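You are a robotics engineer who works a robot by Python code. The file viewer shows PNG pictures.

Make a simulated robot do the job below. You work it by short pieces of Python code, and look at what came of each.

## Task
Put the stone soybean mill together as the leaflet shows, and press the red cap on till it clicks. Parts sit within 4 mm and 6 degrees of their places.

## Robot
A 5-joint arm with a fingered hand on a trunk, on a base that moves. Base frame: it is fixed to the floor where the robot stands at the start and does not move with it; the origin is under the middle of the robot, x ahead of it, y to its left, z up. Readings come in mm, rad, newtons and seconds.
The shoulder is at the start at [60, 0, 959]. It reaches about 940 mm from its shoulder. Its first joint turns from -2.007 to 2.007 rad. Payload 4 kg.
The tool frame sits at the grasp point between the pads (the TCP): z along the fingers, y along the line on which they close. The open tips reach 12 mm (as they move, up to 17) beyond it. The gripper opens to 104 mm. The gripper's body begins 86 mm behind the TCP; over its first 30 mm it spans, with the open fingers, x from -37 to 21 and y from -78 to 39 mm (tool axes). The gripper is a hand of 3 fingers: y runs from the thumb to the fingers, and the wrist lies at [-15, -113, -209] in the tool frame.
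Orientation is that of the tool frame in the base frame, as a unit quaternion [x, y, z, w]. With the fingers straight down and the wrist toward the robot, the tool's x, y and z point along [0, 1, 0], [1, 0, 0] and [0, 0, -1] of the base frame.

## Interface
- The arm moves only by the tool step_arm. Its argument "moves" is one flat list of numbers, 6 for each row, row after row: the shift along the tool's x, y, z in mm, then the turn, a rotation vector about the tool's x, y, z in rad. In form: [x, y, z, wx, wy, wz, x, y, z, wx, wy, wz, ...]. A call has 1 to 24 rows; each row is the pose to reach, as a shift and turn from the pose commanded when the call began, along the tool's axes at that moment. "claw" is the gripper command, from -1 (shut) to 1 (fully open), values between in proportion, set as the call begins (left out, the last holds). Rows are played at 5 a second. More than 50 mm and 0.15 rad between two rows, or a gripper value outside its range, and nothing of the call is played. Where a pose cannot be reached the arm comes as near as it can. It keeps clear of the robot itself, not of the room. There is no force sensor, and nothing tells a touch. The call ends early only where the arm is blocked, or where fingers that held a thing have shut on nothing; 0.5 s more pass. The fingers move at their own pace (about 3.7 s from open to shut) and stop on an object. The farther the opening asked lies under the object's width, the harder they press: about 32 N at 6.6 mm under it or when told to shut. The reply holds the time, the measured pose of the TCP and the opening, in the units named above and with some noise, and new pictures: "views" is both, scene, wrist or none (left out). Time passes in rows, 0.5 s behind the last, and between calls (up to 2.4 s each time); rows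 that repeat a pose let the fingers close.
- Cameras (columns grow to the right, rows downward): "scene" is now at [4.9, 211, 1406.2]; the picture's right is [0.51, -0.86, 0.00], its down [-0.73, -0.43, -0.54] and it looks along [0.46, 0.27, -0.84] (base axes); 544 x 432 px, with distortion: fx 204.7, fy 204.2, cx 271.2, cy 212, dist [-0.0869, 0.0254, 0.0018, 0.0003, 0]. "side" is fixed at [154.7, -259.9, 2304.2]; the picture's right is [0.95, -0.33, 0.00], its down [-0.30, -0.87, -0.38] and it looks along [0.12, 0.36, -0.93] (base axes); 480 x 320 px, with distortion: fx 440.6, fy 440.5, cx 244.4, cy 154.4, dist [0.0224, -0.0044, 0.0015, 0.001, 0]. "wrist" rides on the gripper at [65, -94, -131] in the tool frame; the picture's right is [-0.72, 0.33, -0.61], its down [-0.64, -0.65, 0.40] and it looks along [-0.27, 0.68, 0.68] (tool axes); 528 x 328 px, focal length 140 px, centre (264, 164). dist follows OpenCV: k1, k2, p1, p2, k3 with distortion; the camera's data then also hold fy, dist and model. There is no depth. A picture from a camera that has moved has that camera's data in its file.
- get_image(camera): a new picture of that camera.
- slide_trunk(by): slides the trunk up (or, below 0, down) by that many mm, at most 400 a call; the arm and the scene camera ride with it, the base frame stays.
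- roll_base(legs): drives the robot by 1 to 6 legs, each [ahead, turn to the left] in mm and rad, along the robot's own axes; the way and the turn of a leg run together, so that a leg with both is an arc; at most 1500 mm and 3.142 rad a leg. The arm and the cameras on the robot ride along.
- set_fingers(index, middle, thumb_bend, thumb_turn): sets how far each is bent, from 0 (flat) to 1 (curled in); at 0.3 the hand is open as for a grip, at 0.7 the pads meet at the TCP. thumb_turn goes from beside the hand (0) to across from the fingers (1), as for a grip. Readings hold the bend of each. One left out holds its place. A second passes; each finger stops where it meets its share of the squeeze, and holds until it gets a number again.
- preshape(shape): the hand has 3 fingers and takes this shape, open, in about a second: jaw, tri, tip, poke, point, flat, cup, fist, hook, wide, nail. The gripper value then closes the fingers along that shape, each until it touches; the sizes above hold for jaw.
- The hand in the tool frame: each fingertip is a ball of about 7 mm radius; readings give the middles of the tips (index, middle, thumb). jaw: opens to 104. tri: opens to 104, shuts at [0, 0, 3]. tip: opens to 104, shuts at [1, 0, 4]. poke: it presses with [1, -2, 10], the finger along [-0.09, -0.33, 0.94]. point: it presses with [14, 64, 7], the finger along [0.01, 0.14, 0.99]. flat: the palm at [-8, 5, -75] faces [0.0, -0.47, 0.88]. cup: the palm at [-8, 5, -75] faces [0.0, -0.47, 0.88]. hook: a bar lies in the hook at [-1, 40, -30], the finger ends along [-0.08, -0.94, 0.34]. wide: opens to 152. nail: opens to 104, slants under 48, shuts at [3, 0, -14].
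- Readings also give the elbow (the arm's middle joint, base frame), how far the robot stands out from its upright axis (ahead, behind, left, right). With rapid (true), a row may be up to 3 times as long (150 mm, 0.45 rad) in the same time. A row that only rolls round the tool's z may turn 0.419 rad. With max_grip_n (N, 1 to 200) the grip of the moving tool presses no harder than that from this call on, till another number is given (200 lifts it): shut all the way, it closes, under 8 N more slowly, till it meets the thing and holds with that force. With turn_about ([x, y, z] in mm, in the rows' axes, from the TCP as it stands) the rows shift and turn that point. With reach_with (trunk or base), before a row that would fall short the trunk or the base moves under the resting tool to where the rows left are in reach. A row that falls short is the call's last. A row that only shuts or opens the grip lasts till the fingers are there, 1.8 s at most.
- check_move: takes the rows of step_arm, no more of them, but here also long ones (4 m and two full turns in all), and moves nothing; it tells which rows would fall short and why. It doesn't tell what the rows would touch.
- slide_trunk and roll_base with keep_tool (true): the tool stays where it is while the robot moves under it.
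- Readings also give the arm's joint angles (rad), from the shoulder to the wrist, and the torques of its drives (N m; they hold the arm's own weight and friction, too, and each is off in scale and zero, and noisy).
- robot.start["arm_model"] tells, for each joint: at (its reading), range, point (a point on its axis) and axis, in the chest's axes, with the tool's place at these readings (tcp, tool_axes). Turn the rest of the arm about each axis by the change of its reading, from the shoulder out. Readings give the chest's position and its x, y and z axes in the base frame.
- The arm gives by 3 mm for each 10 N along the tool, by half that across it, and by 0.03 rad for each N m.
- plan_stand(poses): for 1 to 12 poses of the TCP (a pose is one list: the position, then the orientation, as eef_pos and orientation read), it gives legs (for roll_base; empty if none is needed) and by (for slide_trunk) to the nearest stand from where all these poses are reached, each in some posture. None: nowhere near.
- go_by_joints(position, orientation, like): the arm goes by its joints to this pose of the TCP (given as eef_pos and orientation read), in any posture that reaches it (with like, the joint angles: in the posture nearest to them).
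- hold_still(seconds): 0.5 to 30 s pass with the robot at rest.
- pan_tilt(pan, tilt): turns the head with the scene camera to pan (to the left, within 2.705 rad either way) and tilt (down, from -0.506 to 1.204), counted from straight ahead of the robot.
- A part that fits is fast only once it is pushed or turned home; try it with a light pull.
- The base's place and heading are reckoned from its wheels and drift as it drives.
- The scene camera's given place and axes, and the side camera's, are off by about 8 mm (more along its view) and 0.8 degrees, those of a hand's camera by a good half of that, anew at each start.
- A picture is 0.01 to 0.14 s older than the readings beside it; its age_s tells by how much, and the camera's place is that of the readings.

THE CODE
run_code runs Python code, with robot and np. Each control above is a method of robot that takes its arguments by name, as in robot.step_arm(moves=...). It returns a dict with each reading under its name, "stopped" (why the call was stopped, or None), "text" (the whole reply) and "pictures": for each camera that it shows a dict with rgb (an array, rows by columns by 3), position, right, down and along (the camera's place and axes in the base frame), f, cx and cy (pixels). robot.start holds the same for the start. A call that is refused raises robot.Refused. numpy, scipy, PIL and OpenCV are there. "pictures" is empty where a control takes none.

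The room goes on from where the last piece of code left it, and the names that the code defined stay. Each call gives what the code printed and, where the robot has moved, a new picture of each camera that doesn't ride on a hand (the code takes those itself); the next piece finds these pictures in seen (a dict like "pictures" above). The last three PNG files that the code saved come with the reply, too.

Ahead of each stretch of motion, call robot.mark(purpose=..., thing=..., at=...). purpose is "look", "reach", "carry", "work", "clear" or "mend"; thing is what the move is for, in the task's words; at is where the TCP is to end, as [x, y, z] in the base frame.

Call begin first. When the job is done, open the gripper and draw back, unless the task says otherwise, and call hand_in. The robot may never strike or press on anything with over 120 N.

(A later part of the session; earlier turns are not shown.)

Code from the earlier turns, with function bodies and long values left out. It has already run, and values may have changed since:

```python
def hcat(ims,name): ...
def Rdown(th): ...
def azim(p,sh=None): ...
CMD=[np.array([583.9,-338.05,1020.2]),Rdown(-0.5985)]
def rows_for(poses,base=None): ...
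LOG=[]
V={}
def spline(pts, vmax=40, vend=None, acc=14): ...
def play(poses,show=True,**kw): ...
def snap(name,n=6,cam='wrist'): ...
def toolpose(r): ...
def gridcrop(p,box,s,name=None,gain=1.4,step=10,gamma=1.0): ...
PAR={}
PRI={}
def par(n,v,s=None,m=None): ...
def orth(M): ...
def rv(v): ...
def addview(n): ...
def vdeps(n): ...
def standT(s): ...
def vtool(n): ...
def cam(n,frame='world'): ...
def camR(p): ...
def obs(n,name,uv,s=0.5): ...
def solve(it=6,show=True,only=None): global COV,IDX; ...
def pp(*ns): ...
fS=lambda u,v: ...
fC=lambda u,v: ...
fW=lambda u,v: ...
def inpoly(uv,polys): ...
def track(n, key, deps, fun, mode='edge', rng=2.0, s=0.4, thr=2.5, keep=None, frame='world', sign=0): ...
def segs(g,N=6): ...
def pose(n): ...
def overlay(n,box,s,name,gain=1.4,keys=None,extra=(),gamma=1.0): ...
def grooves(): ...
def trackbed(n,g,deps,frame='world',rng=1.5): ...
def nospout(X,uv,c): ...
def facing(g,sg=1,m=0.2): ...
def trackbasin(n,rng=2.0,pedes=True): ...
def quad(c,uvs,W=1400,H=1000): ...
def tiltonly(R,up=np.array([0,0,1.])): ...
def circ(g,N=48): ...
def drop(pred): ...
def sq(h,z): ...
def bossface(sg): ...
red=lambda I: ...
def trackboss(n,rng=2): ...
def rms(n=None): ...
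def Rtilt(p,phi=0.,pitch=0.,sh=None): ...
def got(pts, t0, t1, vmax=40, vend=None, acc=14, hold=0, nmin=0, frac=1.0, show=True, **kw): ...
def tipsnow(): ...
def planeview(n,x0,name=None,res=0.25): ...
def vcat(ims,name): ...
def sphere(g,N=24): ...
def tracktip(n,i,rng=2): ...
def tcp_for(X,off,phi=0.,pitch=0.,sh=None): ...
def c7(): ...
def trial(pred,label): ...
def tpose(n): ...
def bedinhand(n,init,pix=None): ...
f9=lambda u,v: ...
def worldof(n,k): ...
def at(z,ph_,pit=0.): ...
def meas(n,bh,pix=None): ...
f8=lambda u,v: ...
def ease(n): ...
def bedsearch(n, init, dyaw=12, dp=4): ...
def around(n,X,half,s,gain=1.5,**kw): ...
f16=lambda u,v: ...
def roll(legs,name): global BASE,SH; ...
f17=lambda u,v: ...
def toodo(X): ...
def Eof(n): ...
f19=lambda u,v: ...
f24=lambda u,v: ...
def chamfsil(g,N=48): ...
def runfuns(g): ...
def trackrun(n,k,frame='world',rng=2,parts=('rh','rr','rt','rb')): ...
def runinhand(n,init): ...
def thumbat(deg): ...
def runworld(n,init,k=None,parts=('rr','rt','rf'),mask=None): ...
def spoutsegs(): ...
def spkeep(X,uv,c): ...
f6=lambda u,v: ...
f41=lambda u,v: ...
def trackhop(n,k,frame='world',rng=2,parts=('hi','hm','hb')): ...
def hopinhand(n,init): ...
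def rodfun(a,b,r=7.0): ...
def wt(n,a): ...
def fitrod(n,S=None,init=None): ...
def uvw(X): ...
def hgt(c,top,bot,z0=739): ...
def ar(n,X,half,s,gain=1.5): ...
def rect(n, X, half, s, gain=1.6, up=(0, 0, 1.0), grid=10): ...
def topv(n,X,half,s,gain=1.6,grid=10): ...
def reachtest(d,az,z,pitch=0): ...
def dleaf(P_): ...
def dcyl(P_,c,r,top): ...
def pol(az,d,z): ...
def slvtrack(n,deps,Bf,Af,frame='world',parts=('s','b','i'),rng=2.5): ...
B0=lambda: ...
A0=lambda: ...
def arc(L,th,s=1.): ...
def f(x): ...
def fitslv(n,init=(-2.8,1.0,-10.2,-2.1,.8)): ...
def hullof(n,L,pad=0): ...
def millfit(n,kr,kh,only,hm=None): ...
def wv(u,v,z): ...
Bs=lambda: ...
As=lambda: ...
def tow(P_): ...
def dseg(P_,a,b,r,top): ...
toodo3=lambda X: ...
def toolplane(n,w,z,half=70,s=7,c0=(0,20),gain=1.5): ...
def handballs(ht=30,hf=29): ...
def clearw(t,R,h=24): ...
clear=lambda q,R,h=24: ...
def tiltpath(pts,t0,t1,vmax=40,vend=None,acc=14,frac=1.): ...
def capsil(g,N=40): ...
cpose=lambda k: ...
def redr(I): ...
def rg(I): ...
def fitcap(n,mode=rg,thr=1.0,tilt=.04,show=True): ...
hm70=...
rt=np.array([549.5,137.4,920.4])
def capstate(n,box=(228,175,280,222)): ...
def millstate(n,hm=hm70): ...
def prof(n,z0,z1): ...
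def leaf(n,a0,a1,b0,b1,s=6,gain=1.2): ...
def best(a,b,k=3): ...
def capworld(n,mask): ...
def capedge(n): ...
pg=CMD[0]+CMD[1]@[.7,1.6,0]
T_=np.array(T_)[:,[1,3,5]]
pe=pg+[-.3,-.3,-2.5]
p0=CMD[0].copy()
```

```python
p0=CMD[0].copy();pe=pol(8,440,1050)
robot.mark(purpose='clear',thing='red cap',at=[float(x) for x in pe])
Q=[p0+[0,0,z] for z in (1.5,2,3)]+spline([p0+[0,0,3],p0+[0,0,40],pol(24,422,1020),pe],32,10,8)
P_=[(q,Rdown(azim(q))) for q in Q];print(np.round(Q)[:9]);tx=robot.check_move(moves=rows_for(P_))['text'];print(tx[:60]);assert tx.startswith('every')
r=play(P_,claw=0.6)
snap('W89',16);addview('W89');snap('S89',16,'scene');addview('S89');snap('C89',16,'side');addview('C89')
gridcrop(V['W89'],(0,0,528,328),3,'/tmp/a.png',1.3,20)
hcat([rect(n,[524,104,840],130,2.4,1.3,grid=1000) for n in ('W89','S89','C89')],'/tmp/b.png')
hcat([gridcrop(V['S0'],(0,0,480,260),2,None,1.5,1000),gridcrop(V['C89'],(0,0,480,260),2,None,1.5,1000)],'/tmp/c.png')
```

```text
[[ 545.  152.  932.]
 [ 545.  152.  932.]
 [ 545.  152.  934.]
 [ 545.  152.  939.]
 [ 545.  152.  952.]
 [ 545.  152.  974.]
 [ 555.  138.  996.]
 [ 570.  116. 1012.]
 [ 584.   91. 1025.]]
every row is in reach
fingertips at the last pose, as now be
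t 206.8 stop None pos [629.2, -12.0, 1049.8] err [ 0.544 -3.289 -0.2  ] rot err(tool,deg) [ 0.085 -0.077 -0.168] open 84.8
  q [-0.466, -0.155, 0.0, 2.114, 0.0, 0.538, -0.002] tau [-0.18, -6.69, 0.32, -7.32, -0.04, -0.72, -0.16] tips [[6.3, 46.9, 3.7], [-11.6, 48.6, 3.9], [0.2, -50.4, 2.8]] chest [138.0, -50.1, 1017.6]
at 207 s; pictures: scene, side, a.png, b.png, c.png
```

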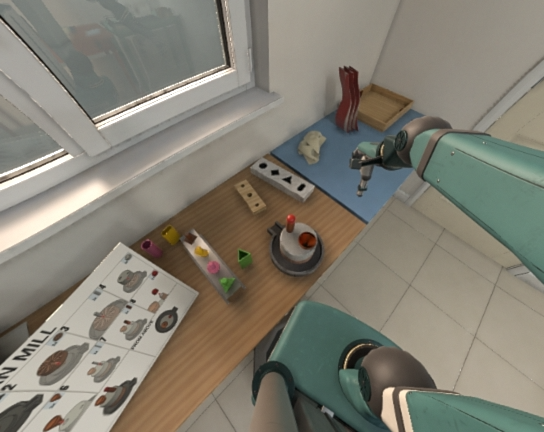

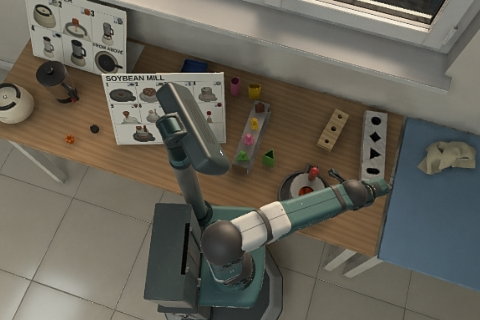

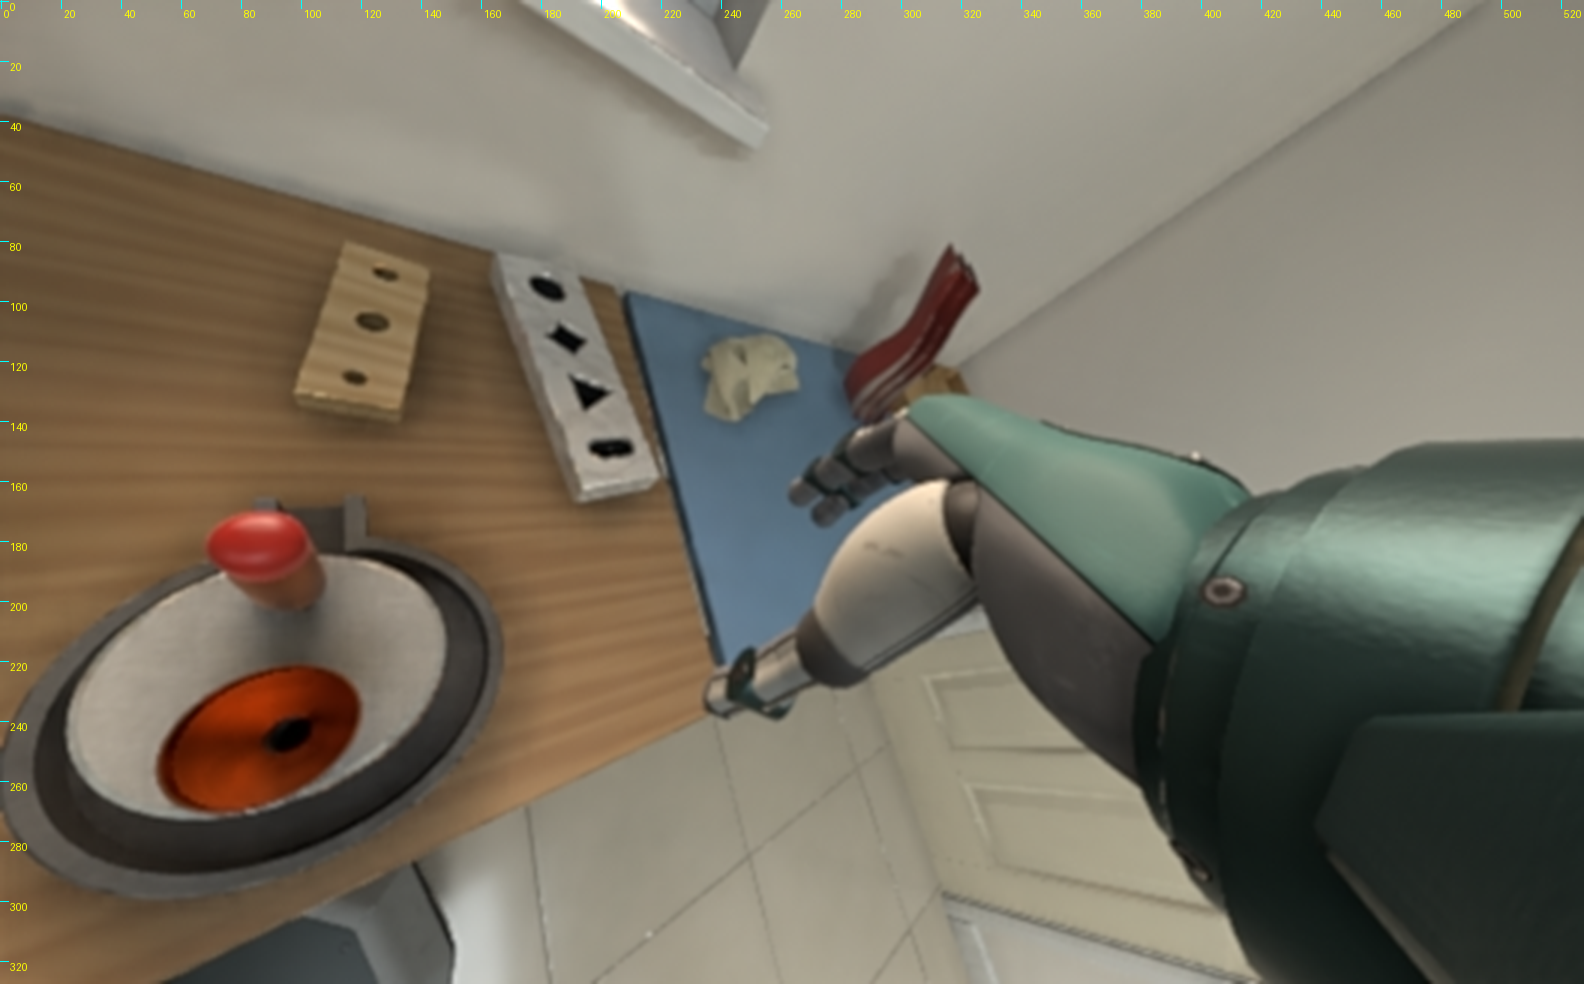

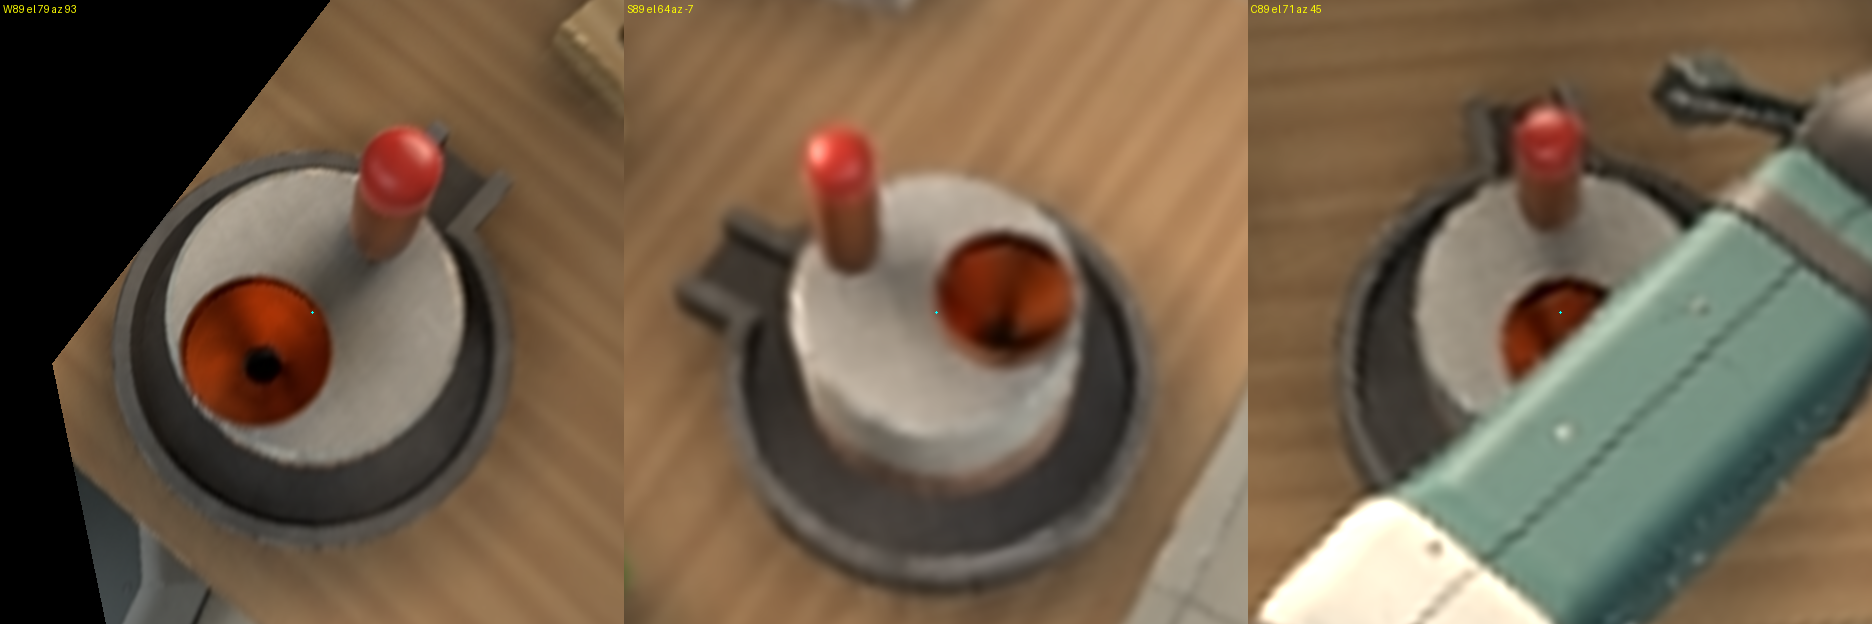

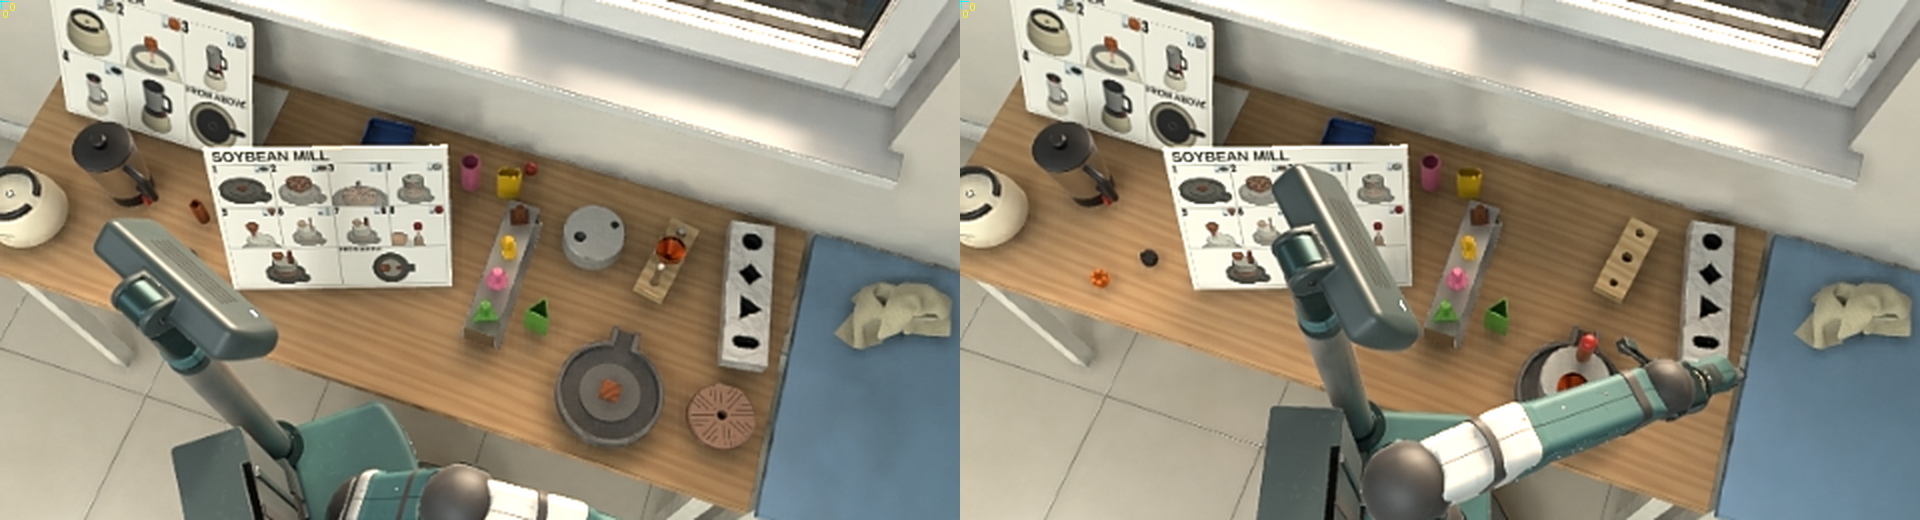

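```python
PRI['v_W89']=(PRI['v_W89'][0],np.array([1.5,1.5,1,.003,.003,.003]))
millstate('W89',hm70)
par('capF',[549.6,137.4,914.5,0,0],[3,3,5,.05,.05])
for it in range(3):
    for n,mk in (('W89',[]),('W83',[np.array([(242,209),(244,202),(249,198.5),(275,197),(275,230),(245,225)],float)])):
        m0=V[n].get('mask',[]);V[n]['mask']=mk;track(n,'capF',['capF','capg'],capsil(lambda:cpose('capF'),60),mode=rg,thr=1,rng=3.5-.5*it,s=.5);V[n]['mask']=m0
    solve(2,False,only=['capF'])
b=PAR['basin'];ax=np.array([np.cos(b[5]),np.sin(b[5])])
print('basin',b[:2],np.degrees(b[5]))
print('runner off',PAR['run_W89'][:2]-b[:2],'hopper off',PAR['hop_W89'][:2]-(b[:2]-PAR['rung'][0]*ax),'sleeve off',PAR['slv_W88'][:2]-(b[:2]+PAR['rung'][1]*ax))
print('cap off',PAR['capF'][:2]-(b[:2]+PAR['rung'][1]*ax),'z',PAR['capF'][2],'tilt',np.degrees(PAR['capF'][3:]))
d=PAR['capF'][:2]-PAR['hop_W89'][:2];print('yaw',np.degrees(np.arctan2(d[1],d[0])))
```

```text
{'rimi': 0.46, 'rt': 0.45, 'hi': 1.23}
W89 runner [524.615 102.593] hopper [504.808  80.237] sleeve [550.681 136.389] yaw 50.8 TCP [ 628.349  -20.599 1048.602]
basin [524.347 103.301] 53.1323686121651
runner off [ 0.268 -0.707] hopper off [-1.258  1.313] sleeve off [0.877 0.418]
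cap off [0.715 1.244] z 913.371880023859 tilt [-0.594  4.935]
yaw 51.860044623112756
at 207 s; pictures: none, as the robot has not moved
```

```python
par('capU',PAR['capF'],[3,3,5,1e-4,1e-4],[549.6,137.4,914.5,0,0]);PAR['capU'][3:]=0
for it in range(3):
    for n,mk in (('W89',[]),('W83',[np.array([(242,209),(244,202),(249,198.5),(275,197),(275,230),(245,225)],float)])):
        m0=V[n].get('mask',[]);V[n]['mask']=mk;track(n,'capU',['capU','capg'],capsil(lambda:cpose('capU'),60),mode=rg,thr=1,rng=3.5-.5*it,s=.5);V[n]['mask']=m0
    solve(2,False,only=['capU'])
print(PAR['capU']);rms('W89');rms('W83')
hcat([rect(n,PAR['capU'][:3],32,9,1.2) for n in ('W89','W83','S89')],'/tmp/a.png')
hcat([around('W89',PAR['capU'][:3]+[0,0,10],24,12,1.2,keys=['capU']),around('W89',PAR['capU'][:3]+[0,0,10],24,12,1.2,keys=['capF'])],'/tmp/b.png')
```

```text
[550.609 137.757 913.275   0.      0.   ]
{'rimi': 0.46, 'rt': 0.45, 'hi': 1.23, 'slvb': 3.63, 'capF': 1.32, 'capU': 1.35}
{'rimi': 0.2, 'rt': 0.5, 'rf': 0.87, 'hi': 0.54, 'slvb': 0.8, 'capw': 0.39, 'capF': 0.67, 'capU': 0.65}
at 207 s; pictures: a.png, b.png
```

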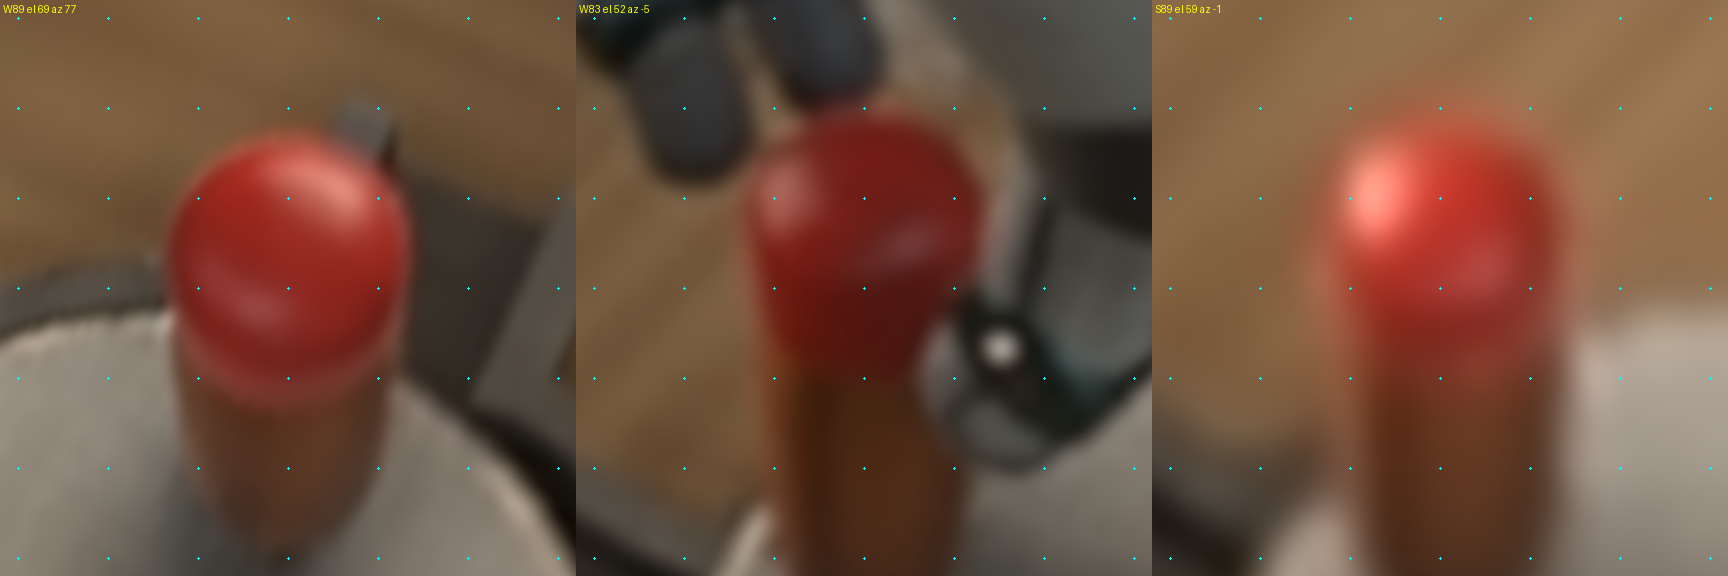

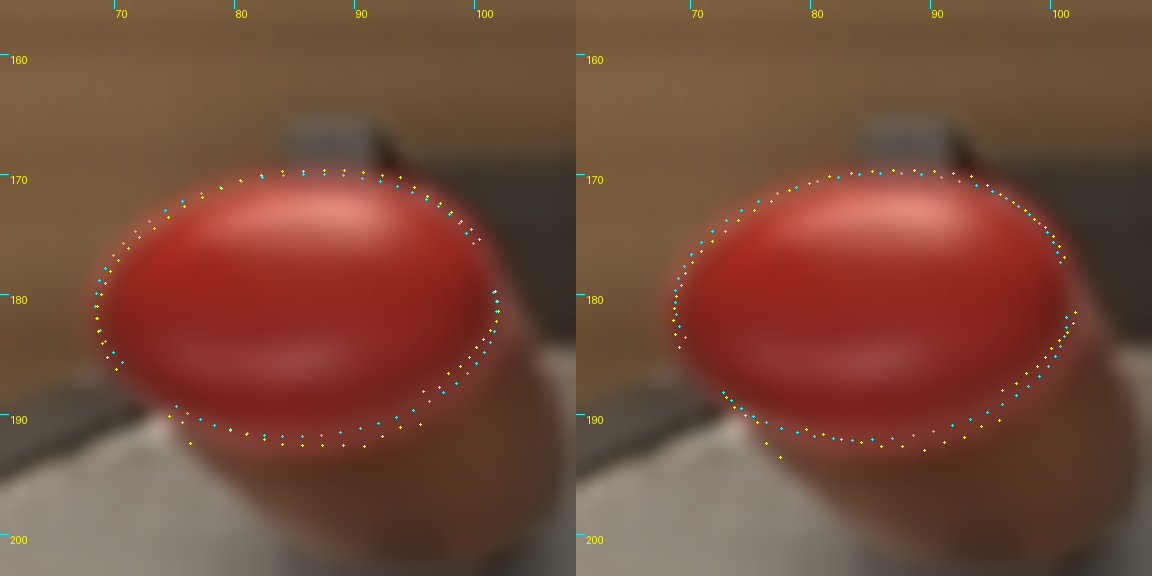

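Request:
hand_in()

```text
Handed in.
```

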